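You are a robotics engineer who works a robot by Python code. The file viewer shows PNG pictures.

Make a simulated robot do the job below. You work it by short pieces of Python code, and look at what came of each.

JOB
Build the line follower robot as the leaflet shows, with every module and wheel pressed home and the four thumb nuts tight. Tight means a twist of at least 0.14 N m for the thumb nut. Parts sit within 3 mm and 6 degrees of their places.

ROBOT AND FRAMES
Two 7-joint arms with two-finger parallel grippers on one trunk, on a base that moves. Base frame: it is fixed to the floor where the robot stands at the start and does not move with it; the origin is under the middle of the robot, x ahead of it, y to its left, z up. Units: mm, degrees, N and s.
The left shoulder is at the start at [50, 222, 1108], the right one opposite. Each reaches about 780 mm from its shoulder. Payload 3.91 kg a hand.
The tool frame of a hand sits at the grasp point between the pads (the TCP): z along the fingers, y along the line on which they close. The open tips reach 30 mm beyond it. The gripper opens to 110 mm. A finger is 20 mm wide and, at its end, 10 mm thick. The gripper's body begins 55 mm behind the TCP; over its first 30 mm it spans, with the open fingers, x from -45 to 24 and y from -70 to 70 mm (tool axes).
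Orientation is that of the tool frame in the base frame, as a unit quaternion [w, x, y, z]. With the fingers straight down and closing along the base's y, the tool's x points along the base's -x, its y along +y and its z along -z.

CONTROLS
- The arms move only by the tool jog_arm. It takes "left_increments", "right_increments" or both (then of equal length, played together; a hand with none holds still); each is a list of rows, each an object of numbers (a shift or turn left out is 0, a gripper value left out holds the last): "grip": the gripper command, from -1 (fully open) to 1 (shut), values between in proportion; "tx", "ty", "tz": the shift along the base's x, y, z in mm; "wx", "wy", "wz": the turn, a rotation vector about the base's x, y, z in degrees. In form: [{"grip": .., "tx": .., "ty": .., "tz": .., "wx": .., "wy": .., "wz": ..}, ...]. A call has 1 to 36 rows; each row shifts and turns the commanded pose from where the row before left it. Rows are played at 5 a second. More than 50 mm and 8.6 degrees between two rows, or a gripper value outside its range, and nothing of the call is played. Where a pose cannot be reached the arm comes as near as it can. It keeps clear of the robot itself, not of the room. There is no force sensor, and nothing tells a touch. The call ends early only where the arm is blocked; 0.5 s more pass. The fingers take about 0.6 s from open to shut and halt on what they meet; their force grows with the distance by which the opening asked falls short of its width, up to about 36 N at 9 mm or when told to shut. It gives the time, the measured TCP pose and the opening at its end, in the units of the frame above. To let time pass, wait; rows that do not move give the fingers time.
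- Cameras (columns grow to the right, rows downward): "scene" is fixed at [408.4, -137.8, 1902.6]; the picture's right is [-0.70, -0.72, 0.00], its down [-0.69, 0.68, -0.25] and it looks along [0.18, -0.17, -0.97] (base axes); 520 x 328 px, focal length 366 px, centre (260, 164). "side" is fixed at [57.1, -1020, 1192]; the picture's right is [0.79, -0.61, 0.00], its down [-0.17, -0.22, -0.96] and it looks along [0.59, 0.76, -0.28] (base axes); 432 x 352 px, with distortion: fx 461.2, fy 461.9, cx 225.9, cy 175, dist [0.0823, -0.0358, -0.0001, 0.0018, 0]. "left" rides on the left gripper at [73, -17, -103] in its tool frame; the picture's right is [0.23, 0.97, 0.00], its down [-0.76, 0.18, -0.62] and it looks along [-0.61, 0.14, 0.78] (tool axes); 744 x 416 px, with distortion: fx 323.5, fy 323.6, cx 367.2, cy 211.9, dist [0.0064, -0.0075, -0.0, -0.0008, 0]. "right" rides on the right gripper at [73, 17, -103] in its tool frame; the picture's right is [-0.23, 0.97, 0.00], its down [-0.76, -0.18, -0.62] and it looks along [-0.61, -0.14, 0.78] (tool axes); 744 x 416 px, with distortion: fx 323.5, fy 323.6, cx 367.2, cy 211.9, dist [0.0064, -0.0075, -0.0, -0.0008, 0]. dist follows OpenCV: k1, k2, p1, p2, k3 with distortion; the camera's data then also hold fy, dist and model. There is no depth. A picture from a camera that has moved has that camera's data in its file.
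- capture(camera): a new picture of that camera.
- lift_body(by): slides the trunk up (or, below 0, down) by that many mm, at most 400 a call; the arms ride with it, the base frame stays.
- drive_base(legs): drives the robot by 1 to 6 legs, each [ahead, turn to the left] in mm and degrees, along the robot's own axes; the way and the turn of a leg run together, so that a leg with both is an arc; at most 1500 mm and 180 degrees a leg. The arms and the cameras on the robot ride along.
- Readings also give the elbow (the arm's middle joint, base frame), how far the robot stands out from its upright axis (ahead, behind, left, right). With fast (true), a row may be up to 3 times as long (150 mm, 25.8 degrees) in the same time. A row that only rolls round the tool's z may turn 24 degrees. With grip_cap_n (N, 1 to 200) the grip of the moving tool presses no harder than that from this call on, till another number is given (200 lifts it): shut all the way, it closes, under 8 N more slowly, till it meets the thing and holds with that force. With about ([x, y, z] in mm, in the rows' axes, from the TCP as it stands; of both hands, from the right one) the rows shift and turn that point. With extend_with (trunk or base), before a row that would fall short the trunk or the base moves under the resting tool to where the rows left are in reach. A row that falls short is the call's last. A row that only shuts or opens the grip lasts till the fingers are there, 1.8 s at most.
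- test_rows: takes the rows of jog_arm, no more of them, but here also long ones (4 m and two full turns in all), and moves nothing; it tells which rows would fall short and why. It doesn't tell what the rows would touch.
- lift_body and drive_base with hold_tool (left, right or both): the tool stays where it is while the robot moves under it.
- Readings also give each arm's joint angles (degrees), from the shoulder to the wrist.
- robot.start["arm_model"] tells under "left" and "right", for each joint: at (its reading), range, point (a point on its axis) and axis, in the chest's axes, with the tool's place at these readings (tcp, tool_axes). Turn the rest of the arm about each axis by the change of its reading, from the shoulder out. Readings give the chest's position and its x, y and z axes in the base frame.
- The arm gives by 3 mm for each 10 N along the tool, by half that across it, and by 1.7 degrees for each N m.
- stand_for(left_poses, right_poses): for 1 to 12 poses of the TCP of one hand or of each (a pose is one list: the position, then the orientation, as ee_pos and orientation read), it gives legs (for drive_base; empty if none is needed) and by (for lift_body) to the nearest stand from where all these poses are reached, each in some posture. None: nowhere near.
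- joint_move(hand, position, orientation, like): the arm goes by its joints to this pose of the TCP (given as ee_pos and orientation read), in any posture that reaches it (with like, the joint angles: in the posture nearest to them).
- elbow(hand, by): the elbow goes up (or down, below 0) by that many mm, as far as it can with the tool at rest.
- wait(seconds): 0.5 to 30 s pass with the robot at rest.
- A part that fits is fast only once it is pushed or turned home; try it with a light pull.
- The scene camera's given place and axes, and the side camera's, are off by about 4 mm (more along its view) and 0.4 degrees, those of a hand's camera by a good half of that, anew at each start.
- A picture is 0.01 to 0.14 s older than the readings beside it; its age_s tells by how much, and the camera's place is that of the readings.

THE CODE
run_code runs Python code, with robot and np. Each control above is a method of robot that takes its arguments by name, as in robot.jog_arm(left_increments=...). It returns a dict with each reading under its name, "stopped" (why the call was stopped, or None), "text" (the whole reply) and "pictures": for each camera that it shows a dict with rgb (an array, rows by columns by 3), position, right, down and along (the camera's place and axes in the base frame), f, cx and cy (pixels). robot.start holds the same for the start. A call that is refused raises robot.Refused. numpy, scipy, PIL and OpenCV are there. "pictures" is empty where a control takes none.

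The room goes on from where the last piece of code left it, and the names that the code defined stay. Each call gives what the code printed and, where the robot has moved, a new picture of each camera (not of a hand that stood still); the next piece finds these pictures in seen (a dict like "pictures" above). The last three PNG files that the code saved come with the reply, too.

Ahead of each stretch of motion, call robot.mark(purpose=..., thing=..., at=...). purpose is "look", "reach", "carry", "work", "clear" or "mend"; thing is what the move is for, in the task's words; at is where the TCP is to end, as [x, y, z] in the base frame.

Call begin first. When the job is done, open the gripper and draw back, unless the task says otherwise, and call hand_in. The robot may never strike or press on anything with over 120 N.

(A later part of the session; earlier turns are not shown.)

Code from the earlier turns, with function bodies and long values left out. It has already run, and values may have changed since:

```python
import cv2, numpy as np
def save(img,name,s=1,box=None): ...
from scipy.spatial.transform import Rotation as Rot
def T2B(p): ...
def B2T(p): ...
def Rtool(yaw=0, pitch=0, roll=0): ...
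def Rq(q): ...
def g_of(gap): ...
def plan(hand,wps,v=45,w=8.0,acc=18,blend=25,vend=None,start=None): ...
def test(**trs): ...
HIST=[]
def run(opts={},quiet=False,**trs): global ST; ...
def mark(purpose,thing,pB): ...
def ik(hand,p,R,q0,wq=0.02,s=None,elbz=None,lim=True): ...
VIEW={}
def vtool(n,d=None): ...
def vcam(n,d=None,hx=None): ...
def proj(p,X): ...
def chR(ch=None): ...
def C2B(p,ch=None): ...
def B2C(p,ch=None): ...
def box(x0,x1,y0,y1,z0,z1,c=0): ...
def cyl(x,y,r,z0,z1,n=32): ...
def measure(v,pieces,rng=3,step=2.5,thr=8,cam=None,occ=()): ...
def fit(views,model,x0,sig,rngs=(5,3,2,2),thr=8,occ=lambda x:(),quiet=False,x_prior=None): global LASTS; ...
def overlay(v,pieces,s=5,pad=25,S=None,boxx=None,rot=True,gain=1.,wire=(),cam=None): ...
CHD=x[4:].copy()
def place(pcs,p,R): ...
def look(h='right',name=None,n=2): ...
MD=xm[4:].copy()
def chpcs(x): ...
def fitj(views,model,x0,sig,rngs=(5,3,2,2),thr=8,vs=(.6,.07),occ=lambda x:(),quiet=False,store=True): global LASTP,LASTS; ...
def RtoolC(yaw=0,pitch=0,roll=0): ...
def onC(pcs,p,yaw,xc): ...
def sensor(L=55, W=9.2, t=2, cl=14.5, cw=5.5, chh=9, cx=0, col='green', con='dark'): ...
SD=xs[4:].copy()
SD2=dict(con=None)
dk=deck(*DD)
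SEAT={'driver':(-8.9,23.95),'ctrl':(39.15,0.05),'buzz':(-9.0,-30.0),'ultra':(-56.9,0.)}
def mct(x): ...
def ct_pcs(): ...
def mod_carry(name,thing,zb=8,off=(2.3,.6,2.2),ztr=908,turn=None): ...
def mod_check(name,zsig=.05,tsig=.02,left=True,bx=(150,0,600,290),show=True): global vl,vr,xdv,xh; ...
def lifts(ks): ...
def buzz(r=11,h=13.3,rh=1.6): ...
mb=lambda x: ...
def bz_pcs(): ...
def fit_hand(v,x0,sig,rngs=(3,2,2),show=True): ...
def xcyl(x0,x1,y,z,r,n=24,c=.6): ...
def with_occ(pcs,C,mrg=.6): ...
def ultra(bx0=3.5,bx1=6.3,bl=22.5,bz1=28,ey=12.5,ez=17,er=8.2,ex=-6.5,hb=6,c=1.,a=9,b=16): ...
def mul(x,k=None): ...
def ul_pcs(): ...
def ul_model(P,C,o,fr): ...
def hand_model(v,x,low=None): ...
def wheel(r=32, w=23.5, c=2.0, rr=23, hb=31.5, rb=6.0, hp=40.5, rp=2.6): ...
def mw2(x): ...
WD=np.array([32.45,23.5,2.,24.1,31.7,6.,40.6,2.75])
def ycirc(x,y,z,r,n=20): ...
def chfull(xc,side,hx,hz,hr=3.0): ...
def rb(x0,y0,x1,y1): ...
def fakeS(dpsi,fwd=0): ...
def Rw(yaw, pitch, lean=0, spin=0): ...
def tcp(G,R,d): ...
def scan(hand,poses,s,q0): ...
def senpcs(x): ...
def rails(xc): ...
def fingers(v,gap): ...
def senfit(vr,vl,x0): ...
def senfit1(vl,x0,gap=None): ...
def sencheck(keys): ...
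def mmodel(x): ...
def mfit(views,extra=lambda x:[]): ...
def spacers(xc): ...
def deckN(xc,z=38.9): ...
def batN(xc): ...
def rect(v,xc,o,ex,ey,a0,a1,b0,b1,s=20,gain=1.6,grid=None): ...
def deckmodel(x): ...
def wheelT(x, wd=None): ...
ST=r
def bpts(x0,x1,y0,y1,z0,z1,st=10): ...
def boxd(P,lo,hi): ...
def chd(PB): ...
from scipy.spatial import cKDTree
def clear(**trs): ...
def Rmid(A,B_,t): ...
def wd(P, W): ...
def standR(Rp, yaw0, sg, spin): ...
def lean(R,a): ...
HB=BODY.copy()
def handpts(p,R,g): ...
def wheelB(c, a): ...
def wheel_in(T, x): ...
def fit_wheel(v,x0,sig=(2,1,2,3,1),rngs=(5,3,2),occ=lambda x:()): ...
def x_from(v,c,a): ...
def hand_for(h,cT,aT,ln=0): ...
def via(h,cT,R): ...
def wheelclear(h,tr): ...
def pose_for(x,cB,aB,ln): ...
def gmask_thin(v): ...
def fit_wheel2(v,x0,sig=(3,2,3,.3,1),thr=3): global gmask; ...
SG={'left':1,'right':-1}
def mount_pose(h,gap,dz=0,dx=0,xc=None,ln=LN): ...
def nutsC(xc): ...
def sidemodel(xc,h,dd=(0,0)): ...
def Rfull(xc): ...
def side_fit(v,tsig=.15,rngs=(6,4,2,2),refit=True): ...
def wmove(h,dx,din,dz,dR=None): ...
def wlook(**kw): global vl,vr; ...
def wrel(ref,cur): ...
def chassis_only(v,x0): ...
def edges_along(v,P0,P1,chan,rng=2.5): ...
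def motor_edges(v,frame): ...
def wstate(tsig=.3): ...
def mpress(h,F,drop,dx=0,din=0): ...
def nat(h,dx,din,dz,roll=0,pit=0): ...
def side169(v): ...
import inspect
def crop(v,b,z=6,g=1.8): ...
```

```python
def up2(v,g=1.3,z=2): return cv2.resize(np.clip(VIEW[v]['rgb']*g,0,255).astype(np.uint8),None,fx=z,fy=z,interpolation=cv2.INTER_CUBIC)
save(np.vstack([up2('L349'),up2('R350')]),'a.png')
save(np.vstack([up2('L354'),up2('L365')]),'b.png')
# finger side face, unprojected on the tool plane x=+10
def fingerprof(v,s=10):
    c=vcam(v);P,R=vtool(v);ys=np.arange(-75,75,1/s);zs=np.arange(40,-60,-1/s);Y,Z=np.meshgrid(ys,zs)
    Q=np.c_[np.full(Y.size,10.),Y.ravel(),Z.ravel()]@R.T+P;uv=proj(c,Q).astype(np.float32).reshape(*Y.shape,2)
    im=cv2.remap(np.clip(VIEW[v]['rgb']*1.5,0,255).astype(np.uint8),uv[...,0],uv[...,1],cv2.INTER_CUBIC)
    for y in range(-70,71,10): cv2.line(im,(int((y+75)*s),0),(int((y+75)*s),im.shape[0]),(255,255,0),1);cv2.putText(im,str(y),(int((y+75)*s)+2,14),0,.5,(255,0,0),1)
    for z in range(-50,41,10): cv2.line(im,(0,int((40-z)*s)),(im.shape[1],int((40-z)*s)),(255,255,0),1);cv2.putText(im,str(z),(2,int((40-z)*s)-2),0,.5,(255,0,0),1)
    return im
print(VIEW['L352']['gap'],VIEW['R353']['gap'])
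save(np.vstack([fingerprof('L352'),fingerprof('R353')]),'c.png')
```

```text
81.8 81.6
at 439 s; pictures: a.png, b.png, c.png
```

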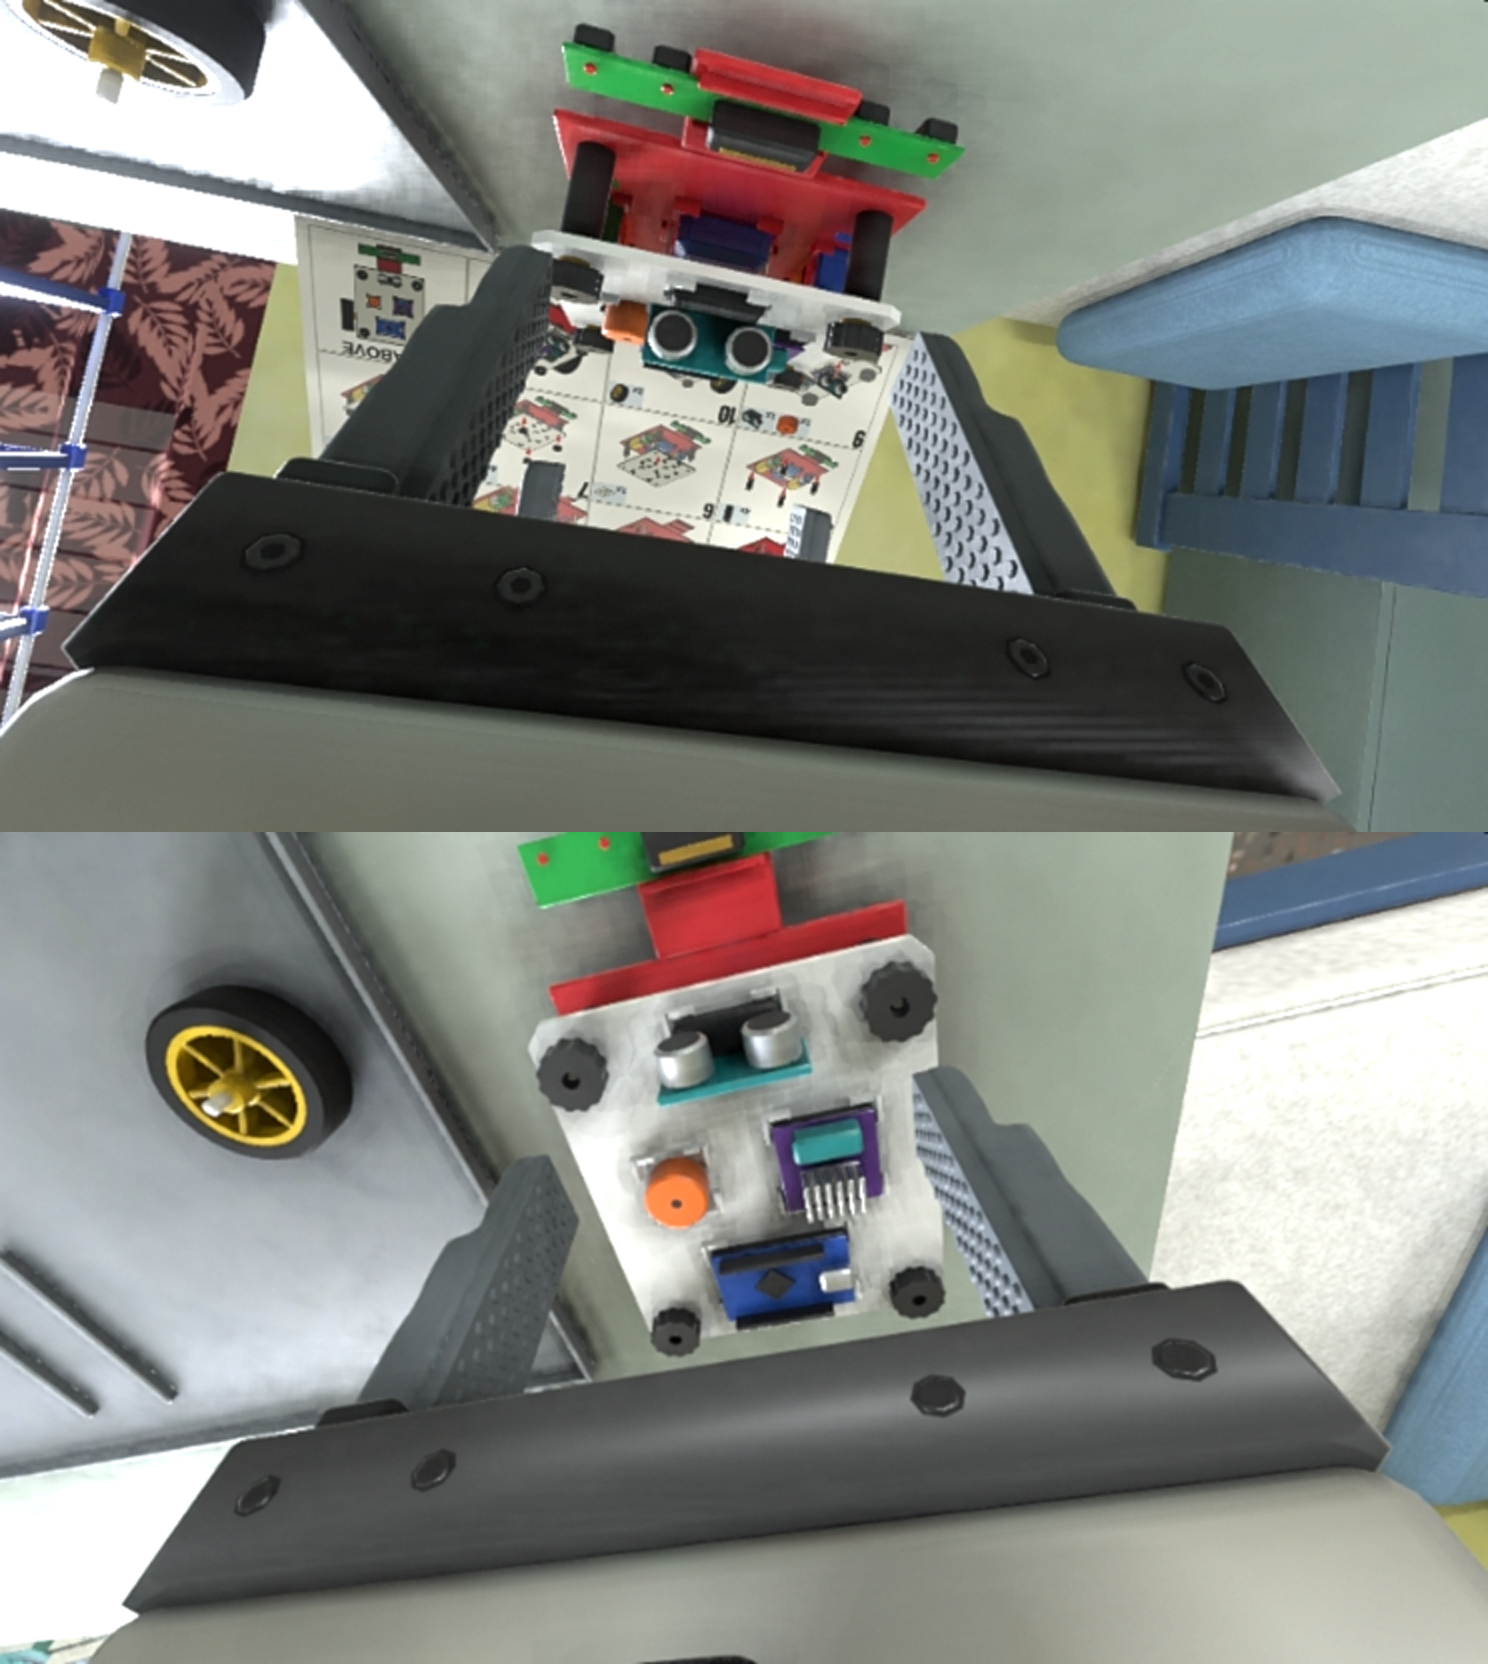

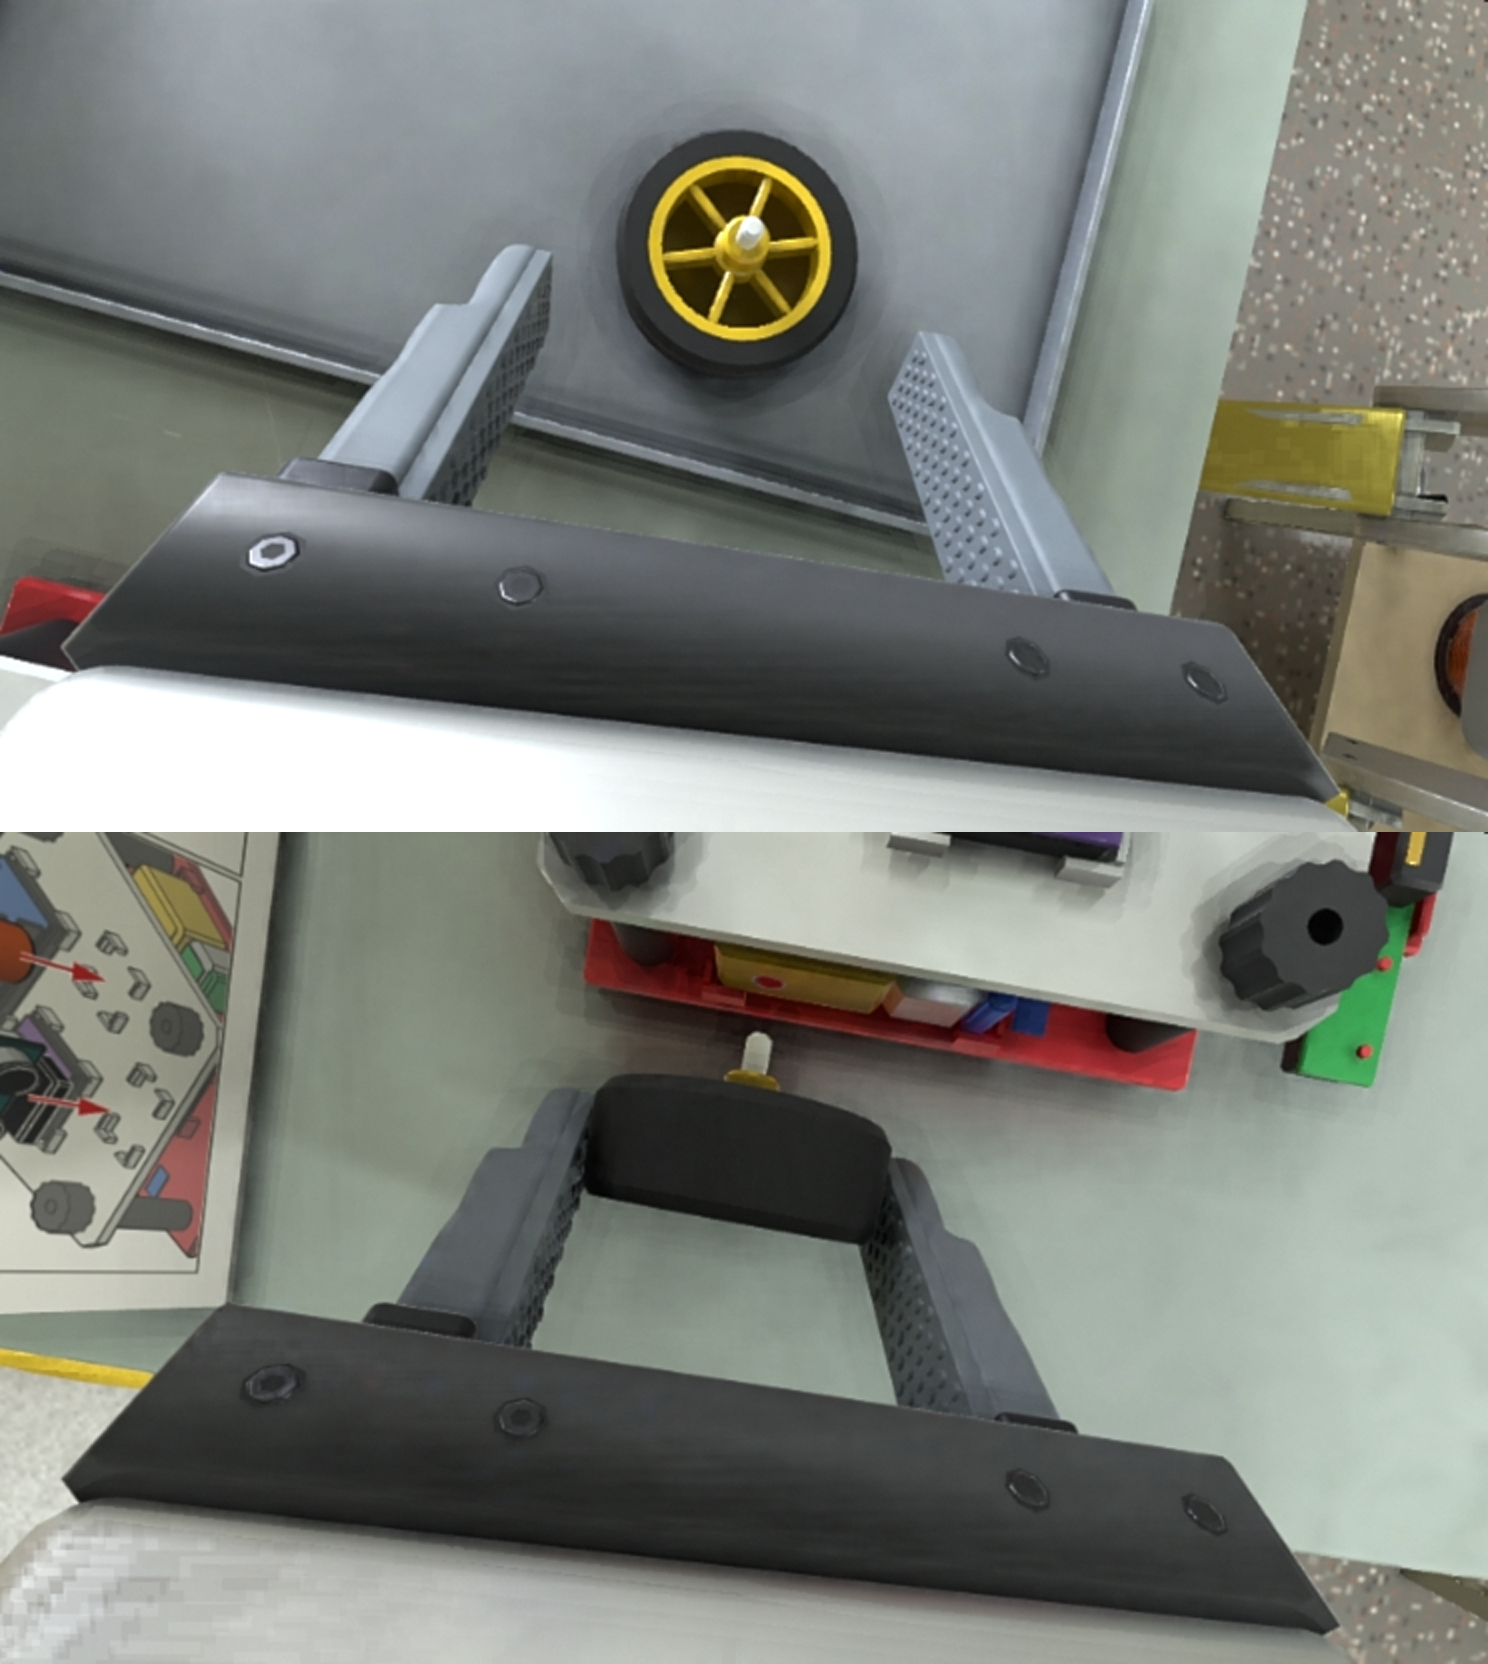

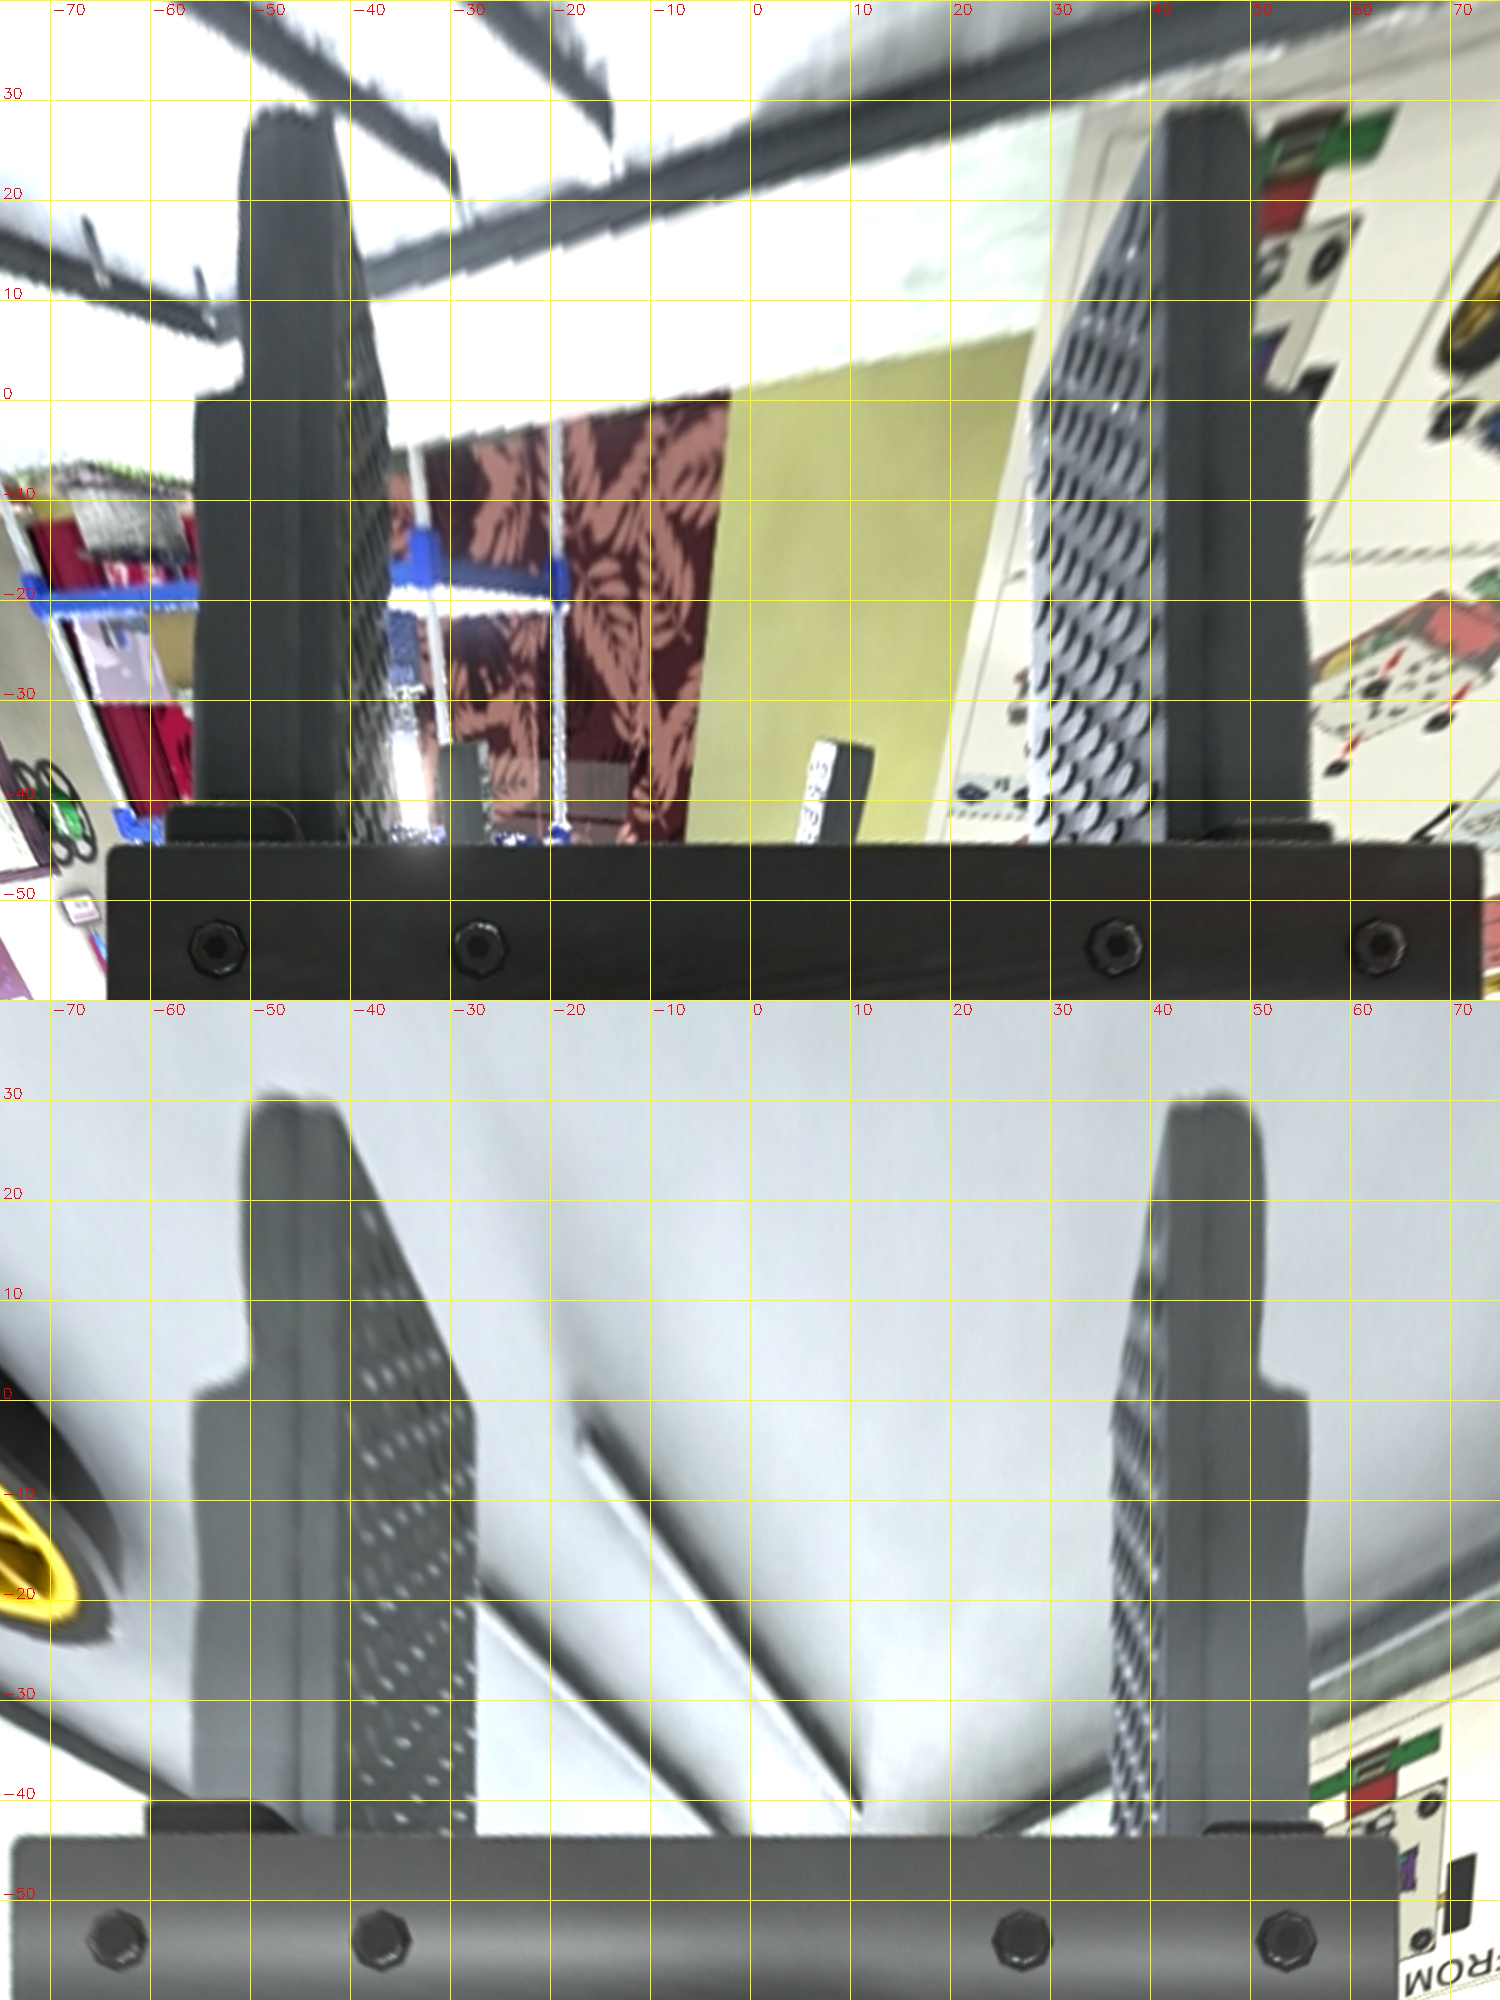

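```python
print(ST['robot x, y, heading'],ST['stands out'],ST['chest position'],ST['trunk travel left (down, up)'])
print(HB.min(0),HB.max(0))
CHF=np.array([704.9,133.3,840.3,-1.75])
PIV=np.array([55.,0,-20.3])
def tiltC(p,R,al,ch=None):
    "pose given in the chassis frame, chassis nose raised by al about the feet -> base frame"
    ch=CHF if ch is None else ch;D=Rot.from_rotvec([0,al,0],degrees=True).as_matrix()
    return C2B(PIV+D@(np.array(p,float)-PIV),ch),chR(ch)@D@R
def presser(h,psi=25,th=3,back=0,dz=0,cam='rear',gap=110,corner=(1.5,50.),z0=20.9):
    sg=SG[h];ps,t=np.radians([psi,th]);z=np.array([np.sin(ps)*np.cos(t),-sg*np.cos(ps)*np.cos(t),-np.sin(t)])
    xr=np.array([np.cos(ps),sg*np.sin(ps),0]);x=xr if cam=='rear' else -xr;y=np.cross(z,x);up=y*np.sign(y[2])
    tip=np.array([corner[0],sg*corner[1],z0+dz])-10*xr-back*z
    return tip-30*z+up*(gap/2+10),np.c_[x,y,z]
def holder(side,tau=20,back=0,yaw=0,zc=13,deep=8):
    t,w=np.radians([tau,yaw]);z=np.array([np.cos(t)*np.cos(w),np.cos(t)*np.sin(w),-np.sin(t)]);y=np.array([np.sin(w),-np.cos(w),0.]);x=np.cross(y,z)
    assert x[2]>0
    tip=np.array([-57+deep*np.cos(w),SG[side]*50.2+deep*np.sin(w),zc]);return tip-(30+back)*z,np.c_[x,y,z]
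for h in('left','right'):
    q=ST[h+'_joint angles'];o='right' if h=='left' else 'left'
    print(h)
    scan(h,[('press psi%d %s'%(ps,cm),*tiltC(*presser(h,ps,cam=cm),6)) for ps in(25,40) for cm in('rear','front')],ST,q)
    scan(h,[('hold tau%d yaw%d'%(ta,yw),*tiltC(*holder(o,ta,yaw=yw*-SG[h]),6)) for ta in(20,) for yw in(0,20)],ST,q)
```

```text
[143.2, -27.0, -10.5] [658.0, 293.0, 412.0, 373.0] [145.5, -27.7, 1113.1] [-353.0, 130.0]
[ -47.  -70. -235.] [ 98.  70. -55.]
left
  press psi25 rear dist 495 NO
  press psi25 front dist 495 ('margin 30', array([ 43.,  39., -40.,  73., 134., -55.,  13.]), 'elbow', array([342., 426., 950.]))
  press psi40 rear dist 442 ('margin 17', array([  38.,   46.,  -43.,   90.,  126.,  -30., -155.]), 'elbow', array([310., 449., 950.]))
  press psi40 front dist 442 ('margin 38', array([ 38.,  46., -43.,  90., 126., -30.,  25.]), 'elbow', array([310., 449., 950.]))
  hold tau20 yaw0 dist 350 NO
  hold tau20 yaw20 dist 341 ('margin 0', array([  1., -23.,  -6., 117.,   8., -63., 150.]), 'elbow', array([216., 120., 841.]))
right
  press psi25 rear dist 440 NO
  press psi25 front dist 440 ('margin 53', array([ 50.,  31., -63.,  91., 104., -12.,  48.]), 'elbow', array([ 432., -331.,  950.]))
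  press psi40 rear dist 408 ('margin 44', array([ 51.,  31., -69., 100.,  -1., -20., -27.]), 'elbow', array([ 434., -328.,  950.]))
  press psi40 front dist 408 ('margin 19', array([ 50.,  31., -69., 100.,  -1., -20., 153.]), 'elbow', array([ 433., -328.,  950.]))
  hold tau20 yaw0 dist 494 NO
  hold tau20 yaw20 dist 447 NO
at 439 s; pictures: none, as the robot has not moved
```

```python
HBold=HB.copy()
print(np.unique(HB[:,2].round())[::-1][:40])
for z0,z1 in((-56,-54),(-90,-80),(-121,-119),(-160,-150),(-236,-200)):
    m=(HB[:,2]>=z0)&(HB[:,2]<=z1);print(z0,z1,HB[m].min(0),HB[m].max(0))
def tongue(be=35,back=0,dx=0,low=-8.):
    b=np.radians(be);z=np.array([np.sin(b),0,-np.cos(b)]);x=np.array([-np.cos(b),0,-np.sin(b)]);y=np.cross(z,x)
    # lowest corner is the front one; centre the finger's cut in the slot between board (-96.6) and plate (-72.6)
    fr=(2.2-low)*np.tan(b);re=min((0-low)/np.tan(b) if be else 99,20*np.cos(b));x0=-84.6+(fr-re)/2+dx
    print('  margins %.1f'%((24-fr-re)/2)) if back==0 and dx==0 and VERB else None
    return np.array([x0,0,low])-10*x-(30+back)*z,np.c_[x,y,z]
VERB=True
for h in('left','right'):
    print(h);scan(h,[('tongue %d'%be,*tiltC(*tongue(be),0)) for be in(0,20,35,45)],ST,ST[h+'_joint angles'])
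VERB=False
i=149;print(HIST[i][1]['left_joint angles'],chR().T@HIST[i][0]['left'][1],HIST[i][1]['right_joint angles'])
```

```text
[ -55.  -64.  -73.  -74.  -82.  -83.  -85.  -91.  -92.  -94. -100. -101. -103. -111. -112. -120. -121. -130. -139. -149. -158. -168. -178. -187. -197. -206. -216. -225. -235.]
-56 -54 [-47. -70. -55.] [ 24.  70. -55.]
-90 -80 [-47. -70. -85.] [ 98.  70. -82.]
-121 -119 [ -45.  -70. -121.] [  98.   70. -120.]
-160 -150 [ -45.    -45.   -158.33] [  45.     45.   -158.33]
-236 -200 [ -45.  -45. -235.] [  45.     45.   -206.25]
left
  margins 2.0
  margins 0.7
  margins 2.7
  margins 2.9
  tongue 0 dist 455 ('margin 34', array([ 88.,  25., -98.,  86.,  89., -81.,  55.]), 'elbow', array([ 450.,  364., 1100.]))
  tongue 20 dist 386 ('margin 38', array([  88.,   32., -101.,  106.,   66.,  -72.,   73.]), 'elbow', array([ 431.,  396., 1100.]))
  tongue 35 dist 347 ('margin 29', array([  88.,   34., -107.,  115.,   44.,  -69.,   88.]), 'elbow', array([ 425.,  406., 1100.]))
  tongue 45 dist 329 ('margin 24', array([  76.,   37., -100.,  120.,   25.,  -75.,   89.]), 'elbow', array([ 409.,  417., 1050.]))
right
  margins 2.0
  margins 0.7
  margins 2.7
  margins 2.9
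  tongue 0 dist 535 ('margin 15', array([ 77.,  -8., -81.,  56.,  73., -92.,  70.]), 'elbow', array([ 494., -124., 1050.]))
  tongue 20 dist 485 ('margin 19', array([ 78.,  -4., -88.,  76.,  57., -88.,  87.]), 'elbow', array([ 500., -147., 1050.]))
  tongue 35 dist 460 ('margin 19', array([ 78.,  -4., -95.,  85.,  44., -89.,  98.]), 'elbow', array([ 500., -147., 1050.]))
  tongue 45 dist 449 ('margin 19', array([ 68.,  -4., -90.,  88.,  23., -96.,  95.]), 'elbow', array([ 484., -148., 1000.]))
[105.0, -7.1, -124.2, 101.1, 36.1, -47.5, 107.1] [[-0.67  0.    0.74]
 [ 0.    1.   -0.01]
 [-0.74 -0.   -0.67]] [76.8, 38.7, -69.9, 92.0, 80.0, -102.0, 86.4]
at 439 s; pictures: none, as the robot has not moved
```

```python
def cyld(P,c,ax,r,lo,hi):
    o=[i for i in range(3) if i!=ax];d=np.maximum(np.linalg.norm(P[:,o]-c,axis=1)-r,0);e=np.maximum(np.maximum(lo-P[:,ax],P[:,ax]-hi),0);return np.hypot(d,e).min()
def fine(PB,al=0,zm=1.15):
    D=Rot.from_rotvec([0,al,0],degrees=True).as_matrix();P=(B2C(PB,CHF)-PIV)@D+PIV;A=P.copy();A[:,1]=abs(A[:,1])
    return dict(plate=boxd(P,(-72.6,-63,-3.5),(72.6,63,0)),tongue=boxd(P,(-121,-22,-3.5),(-72.6,22,4)),board=boxd(P,(-115,-55.3,-6),(-96.5,55.3,2.2)),conn=boxd(P,(-112,-15.2,0),(-100,15.2,12.5)),
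      deck=boxd(P,(-72,-63.3,35.4),(73.7,63.3,39)),mods=boxd(P,(-70,-45,39),(60,45,70)),nuts=min(cyld(A,np.array([x,50.2]),2,12,39,51) for x in(-57,59.1)),spacer=min(cyld(A,np.array([x,50.2]),2,6.6,0,35.4) for x in(-57,59.1)),
      can=boxd(A,(-23,40.5,0),(3,59.5,19.75+zm)),gear=boxd(A,(3,40.5,0),(41,59.5,22.1+zm)),wheel=cyld(A,np.array([28.7,11.2+zm]),1,32.45,68,91.5),bat=boxd(P,(-50,-25,0),(50,25,30)))
def hp2(p,R,g):
    gp=(1-g)*55;F=np.vstack([np.vstack([bpts(-10,10,s*gp/2,s*(gp/2+10),0,30,1.5),bpts(-10,10,s*gp/2,s*(gp/2+14.5),-55,0,3)]) for s in(-1,1)])
    return F@R.T+p,HB@R.T+p
def clear2(al=0,lim=15,**trs):
    n=max(len(t) for t in trs.values());trs={h:list(t)+[t[-1]]*(n-len(t)) for h,t in trs.items()};out={}
    def upd(k,v,i):
        if k not in out or v<out[k][0]: out[k]=(round(float(v),1),i)
    for i in range(n):
        A={h:hp2(*t[i]) for h,t in trs.items()}
        for h,(F,Bd) in A.items():
            a=al[i] if np.ndim(al) else al
            for k,v in fine(F,a).items(): upd(h[0]+'F '+k,v,i)
            upd(h[0]+'B robot',min(fine(Bd,a).values()),i);T=B2T(np.vstack([F,Bd]))
            upd(h[0]+' table',T[:,2].min()-819.5,i);upd(h[0]+' tray',np.r_[T[T[:,1]<8,2]-833,99].min(),i);upd(h[0]+' leaflet',865-T[:,0].max(),i)
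        if len(A)==2: upd('hands',cKDTree(np.vstack([A['left'][0][::7],A['left'][1]])).query(np.vstack([A['right'][0][::7],A['right'][1]]))[0].min(),i)
    print(n,'rows',{k:v for k,v in out.items() if v[0]<lim or k=='hands'})
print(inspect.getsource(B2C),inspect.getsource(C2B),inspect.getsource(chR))
for pr_h,ho_h in(('right','left'),('left','right')):
    clear2(lim=30,**{pr_h:[(*tiltC(*presser(pr_h,cam='front',dz=1.5),0),-1.)],ho_h:[(*tiltC(*tongue(40,low=-7.5),0),g_of(60))]})
```

```text
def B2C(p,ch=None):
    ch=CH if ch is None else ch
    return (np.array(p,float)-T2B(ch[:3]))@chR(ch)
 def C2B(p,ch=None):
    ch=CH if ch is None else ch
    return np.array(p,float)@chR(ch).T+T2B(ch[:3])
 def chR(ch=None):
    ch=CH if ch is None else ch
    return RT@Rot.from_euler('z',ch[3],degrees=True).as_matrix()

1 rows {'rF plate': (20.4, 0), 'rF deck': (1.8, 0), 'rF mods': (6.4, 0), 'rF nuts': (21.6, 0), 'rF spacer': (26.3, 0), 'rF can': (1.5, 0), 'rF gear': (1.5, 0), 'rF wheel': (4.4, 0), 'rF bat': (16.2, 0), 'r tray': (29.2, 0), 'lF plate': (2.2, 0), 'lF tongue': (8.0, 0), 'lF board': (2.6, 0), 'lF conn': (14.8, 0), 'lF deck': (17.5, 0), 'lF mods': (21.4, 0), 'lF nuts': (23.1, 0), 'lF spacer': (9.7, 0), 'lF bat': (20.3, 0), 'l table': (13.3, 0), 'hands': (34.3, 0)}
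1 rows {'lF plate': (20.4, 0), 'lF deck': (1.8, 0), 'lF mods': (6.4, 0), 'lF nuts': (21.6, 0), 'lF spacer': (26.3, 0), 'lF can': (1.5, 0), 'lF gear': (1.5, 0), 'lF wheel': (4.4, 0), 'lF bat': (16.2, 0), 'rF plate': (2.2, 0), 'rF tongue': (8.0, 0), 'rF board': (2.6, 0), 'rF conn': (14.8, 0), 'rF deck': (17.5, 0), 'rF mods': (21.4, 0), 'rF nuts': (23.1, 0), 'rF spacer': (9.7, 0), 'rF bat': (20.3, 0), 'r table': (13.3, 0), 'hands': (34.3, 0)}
at 439 s; pictures: none, as the robot has not moved
```

```python
dn={h:plan(h,[(*nat(h,0,0,-.5),1.)],v=3,w=1.2,acc=3) for h in('left','right')}
op={h:[(dn[h][-1][0],dn[h][-1][1],g_of(82))] for h in dn}
def out_of(h,d): p,R,_=op[h][-1];return p-d*R[:,2],R
pT,RTg=tiltC(*tongue(40,back=30,low=-7.5),0);pT=pT+[0,0,10]
pP,RP=tiltC(*presser('right',cam='front',dz=2,back=38),0)
p1,R1=out_of('left',48)
wl=[(p1,R1,None),(C2B((-70,110,100),CHF),Rmid(R1,RTg,.45),None),(C2B((-140,25,95),CHF),Rmid(R1,RTg,.9),g_of(62)),(pT,RTg,g_of(62))]
p2,R2=out_of('right',48)
wr=[(p2,R2,None),(C2B((-5,-140,95),CHF),Rmid(R2,RP,.5),-1.),(pP-14*RP[:,2],Rmid(R2,RP,.95),-1.),(pP,RP,-1.)]
tl=plan('left',wl,start=op['left'][-1],blend=22);trr=plan('right',wr,start=op['right'][-1],blend=18)
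print(len(tl),len(trr));clear2(lim=12,left=tl,right=trr);clear2(lim=14,left=tl[3:],right=trr[3:])
print(test(left=dn['left']+op['left']+tl,right=dn['right']+op['right']+trr)['text'][:900])
```

```text
17 14
17 rows {'lF mods': (10.9, 10), 'lF wheel': (8.2, 0), 'rF wheel': (7.9, 0), 'hands': (67.9, 16)}
14 rows {'lF mods': (10.9, 7), 'rF deck': (12.2, 13), 'rF wheel': (12.6, 13), 'hands': (67.9, 13)}
every row is in reach
at 439 s; pictures: scene, side
```

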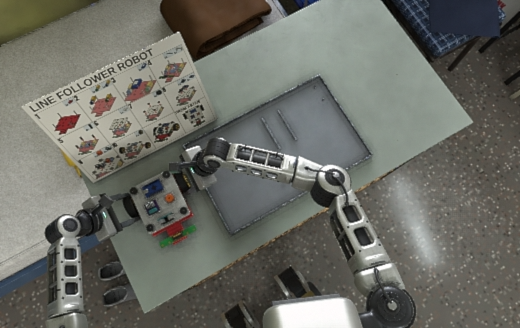

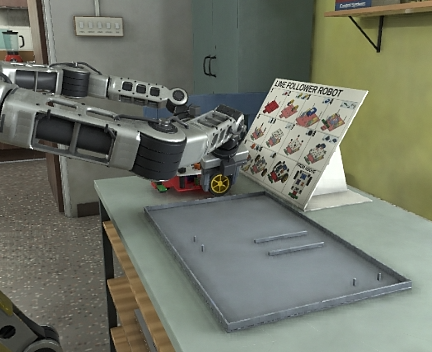

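```python
wl=[(p1,R1,None),(C2B((-82,112,108),CHF),Rmid(R1,RTg,.45),None),(C2B((-148,25,98),CHF),Rmid(R1,RTg,.9),g_of(62)),(pT,RTg,g_of(62))]
tl=plan('left',wl,start=op['left'][-1],blend=22);clear2(lim=16,left=tl[3:],right=trr[3:])
mark('mend','motors',pP)
run(left=dn['left']+op['left']+tl,right=dn['right']+op['right']+trr)
vl=look('left');vr=look('right');print(vl,vr,B2T(ST['left_elbow']),B2T(ST['right_elbow']))
save(np.vstack([up2(vl),up2(vr)]),'a.png')
```

```text
14 rows {'rF deck': (12.2, 13), 'rF wheel': (12.6, 13), 'hands': (67.9, 13)}
left T [589.36 139.22 894.3 ] read-cmd [ 0.31  2.38 -0.89] rot [-0.11  0.15 -0.11] gap 62.3 q [105.3, 31.6, -122.1, 123.9, 43.3, -65.2, 103.4]
right T [666.3   30.39 930.1 ] read-cmd [-0.61  0.21 -1.57] rot [ 0.21 -0.03  0.09] gap 110.1 q [62.9, 42.9, -87.1, 99.1, 62.2, 9.3, 95.4]
L397 R398 [ 425.74  397.97 1173.9 ] [ 431.96 -380.33 1007.5 ]
at 444 s; pictures: scene, right, left, side, a.png
```

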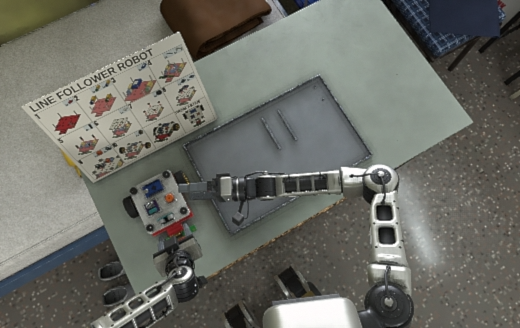

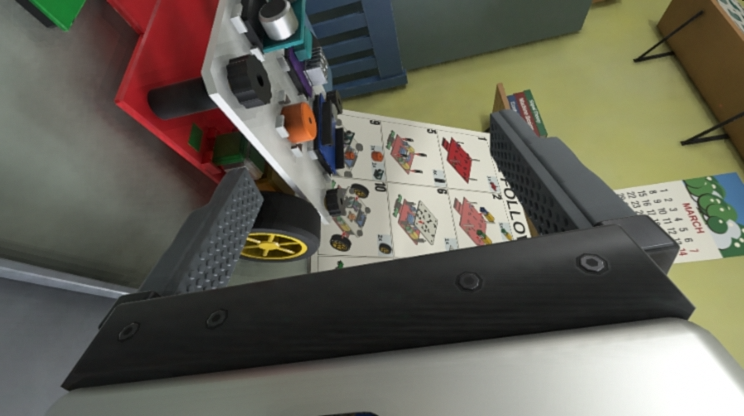

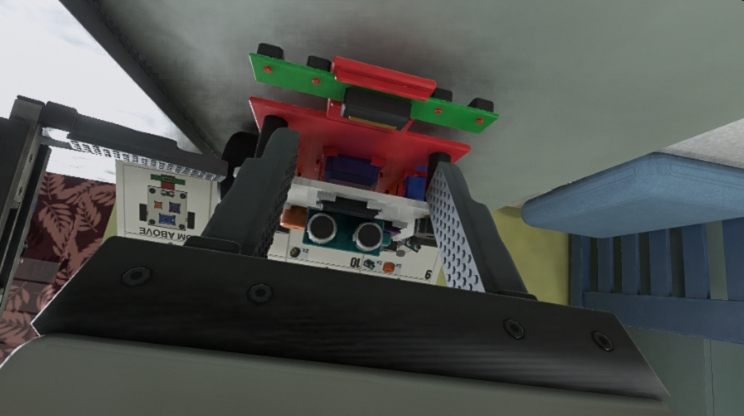

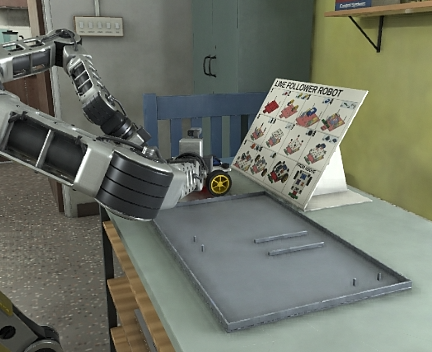

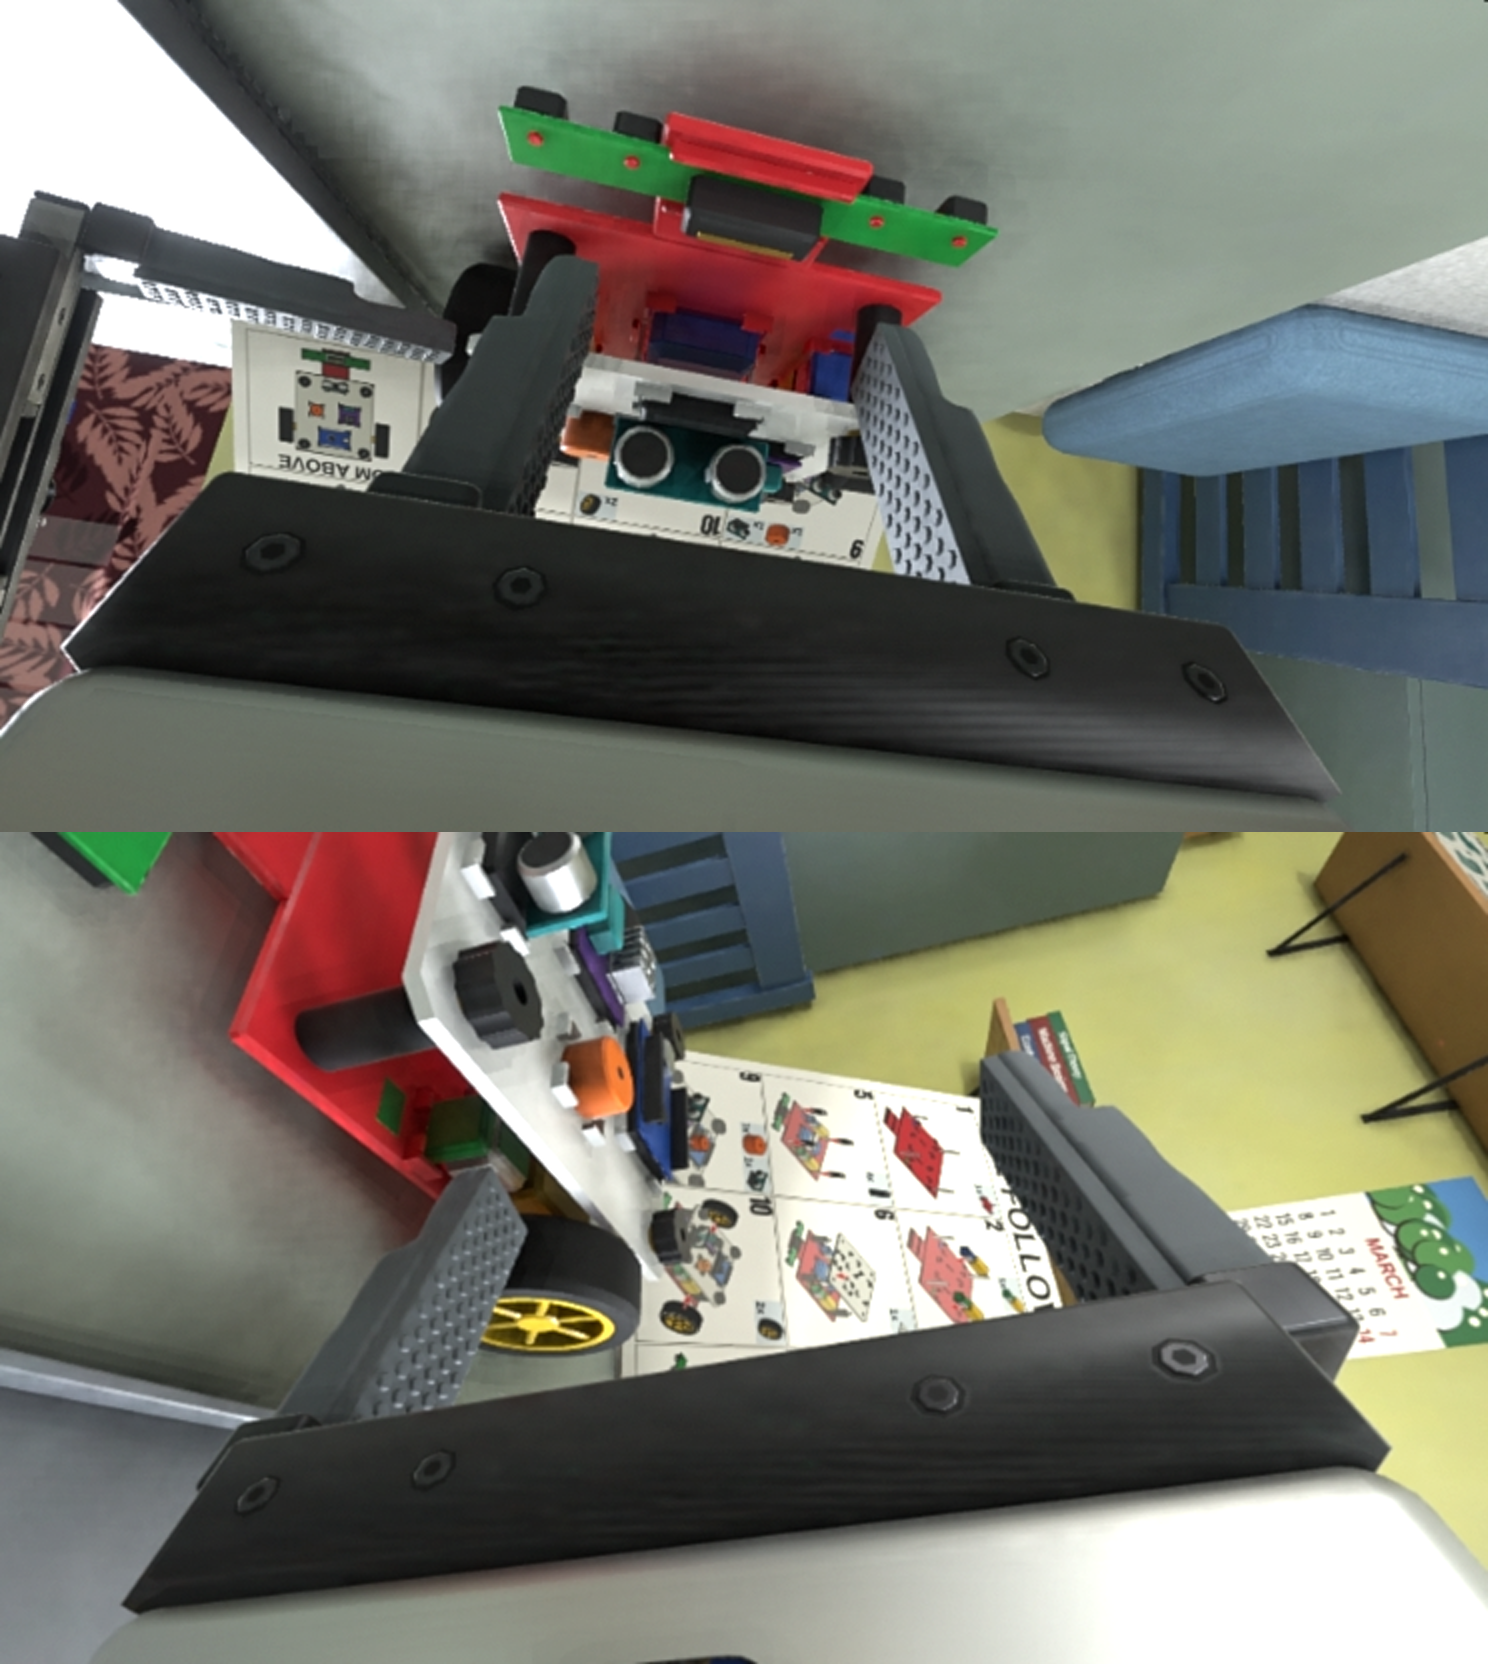

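```python
def motC(xc,h,m=(0,1.15,0,0),cols=(None,None,None)):
    "m: dy outward, dz, roll outward-down, pitch nose-down; pieces in base frame: gearbox, can, cap, tyre, rim"
    sg=SG[h];capc='green' if h=='right' else 'blue'
    P=[(box(-6,32,-9.5,9.5,0,21.2,1.9),cols[0]),(box(-26,-6,-9.7,9.7,0,18.7,2.5),cols[1]),(box(-32,-26,-9.7,9.7,0,18.7,1.5),cols[2])]
    Rw_=np.array([[1,0,0],[0,0,-sg],[0,sg,0.]]);W=place(wheel(*WD),np.array([19.7,sg*41.45,10.6]),Rw_)
    P+=[W[0],(W[2][0],None)]
    Rm_=Rot.from_rotvec([-sg*m[2],-m[3],0],degrees=True).as_matrix()
    return onC(place(P,np.zeros(3),Rm_),(9,sg*(50+m[0]),.6+m[1]),0,xc)
def robotm(xc,ml=(0,1.15,0,0),mr=(0,1.15,0,0),tyre=None):
    m=chpcs(xc)[:2]+onC(dk[:1],(1.05,-.4,38.9),0,xc)+onC(sensor(*SD,col='green',con=None),(-105.7,0,.6),0,xc)+spacers(xc)+nutsC(xc)+rails(xc)
    for h,mm_ in(('left',ml),('right',mr)): m+=[(p[0],tyre if p[1]=='dark' else p[1]) for p in motC(xc,h,mm_)]
    m+=onC([(box(-66,-48,-23,23,39,68),None),(cyl(-9,-30,11,39,58,12),None),(box(-25,7,9,39,39,62),None),(box(28,50,-24,24,39,52),None)],(0,0,0),0,xc)
    return m
def rfit(v,x0,sig=(3,3,3,1.5,.4,.4),rngs=(7,4,2,2),prior=None,thr=6):
    return fit([v],lambda x:with_occ(robotm(x),vcam(v)['position'],.2),x0,sig,rngs=rngs,thr=thr,x_prior=prior)
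def toolC(v,xc):
    P,R=vtool(v);Rc=Rfull(xc);return (P-T2B(xc[:3]))@Rc,Rc.T@R
X0=np.r_[CHF,0,.6]
xL=rfit(vl,X0);xR=rfit(vr,X0)
save(overlay(vl,robotm(xL),4,S=LASTS.get(vl) or measure(vl,with_occ(robotm(xL),vcam(vl)['position'],.2),2,thr=6),boxx=(200,30,520,260),gain=1.3),'a.png')
save(overlay(vr,robotm(xR),5,S=LASTS[vr],boxx=(0,0,360,280),gain=1.5,rot=False),'b.png')
for v,x,tgt in((vl,xL,tongue(40,back=30,low=-7.5)),(vr,xR,presser('right',cam='front',dz=2,back=38))):
    p,R=toolC(v,x);print(v,p,p-tgt[0],Rot.from_matrix(R@tgt[1].T).as_rotvec(degrees=True))
```

```text
fit [705.12 134.06 840.09  -1.77   0.15   0.05] {'L397': (332, 0.31)}
fit [703.96 133.16 841.56  -1.43   0.33   0.26] {'R398': (187, 0.16)}
L397 [-115.7     1.31   53.41] [0.2  1.31 8.52] [-0.21  0.09 -0.07]
R398 [ -35.65 -103.68   89.53] [-0.83  0.56 -1.84] [-0.11 -0.33 -0.17]
at 444 s; pictures: a.png, b.png
```

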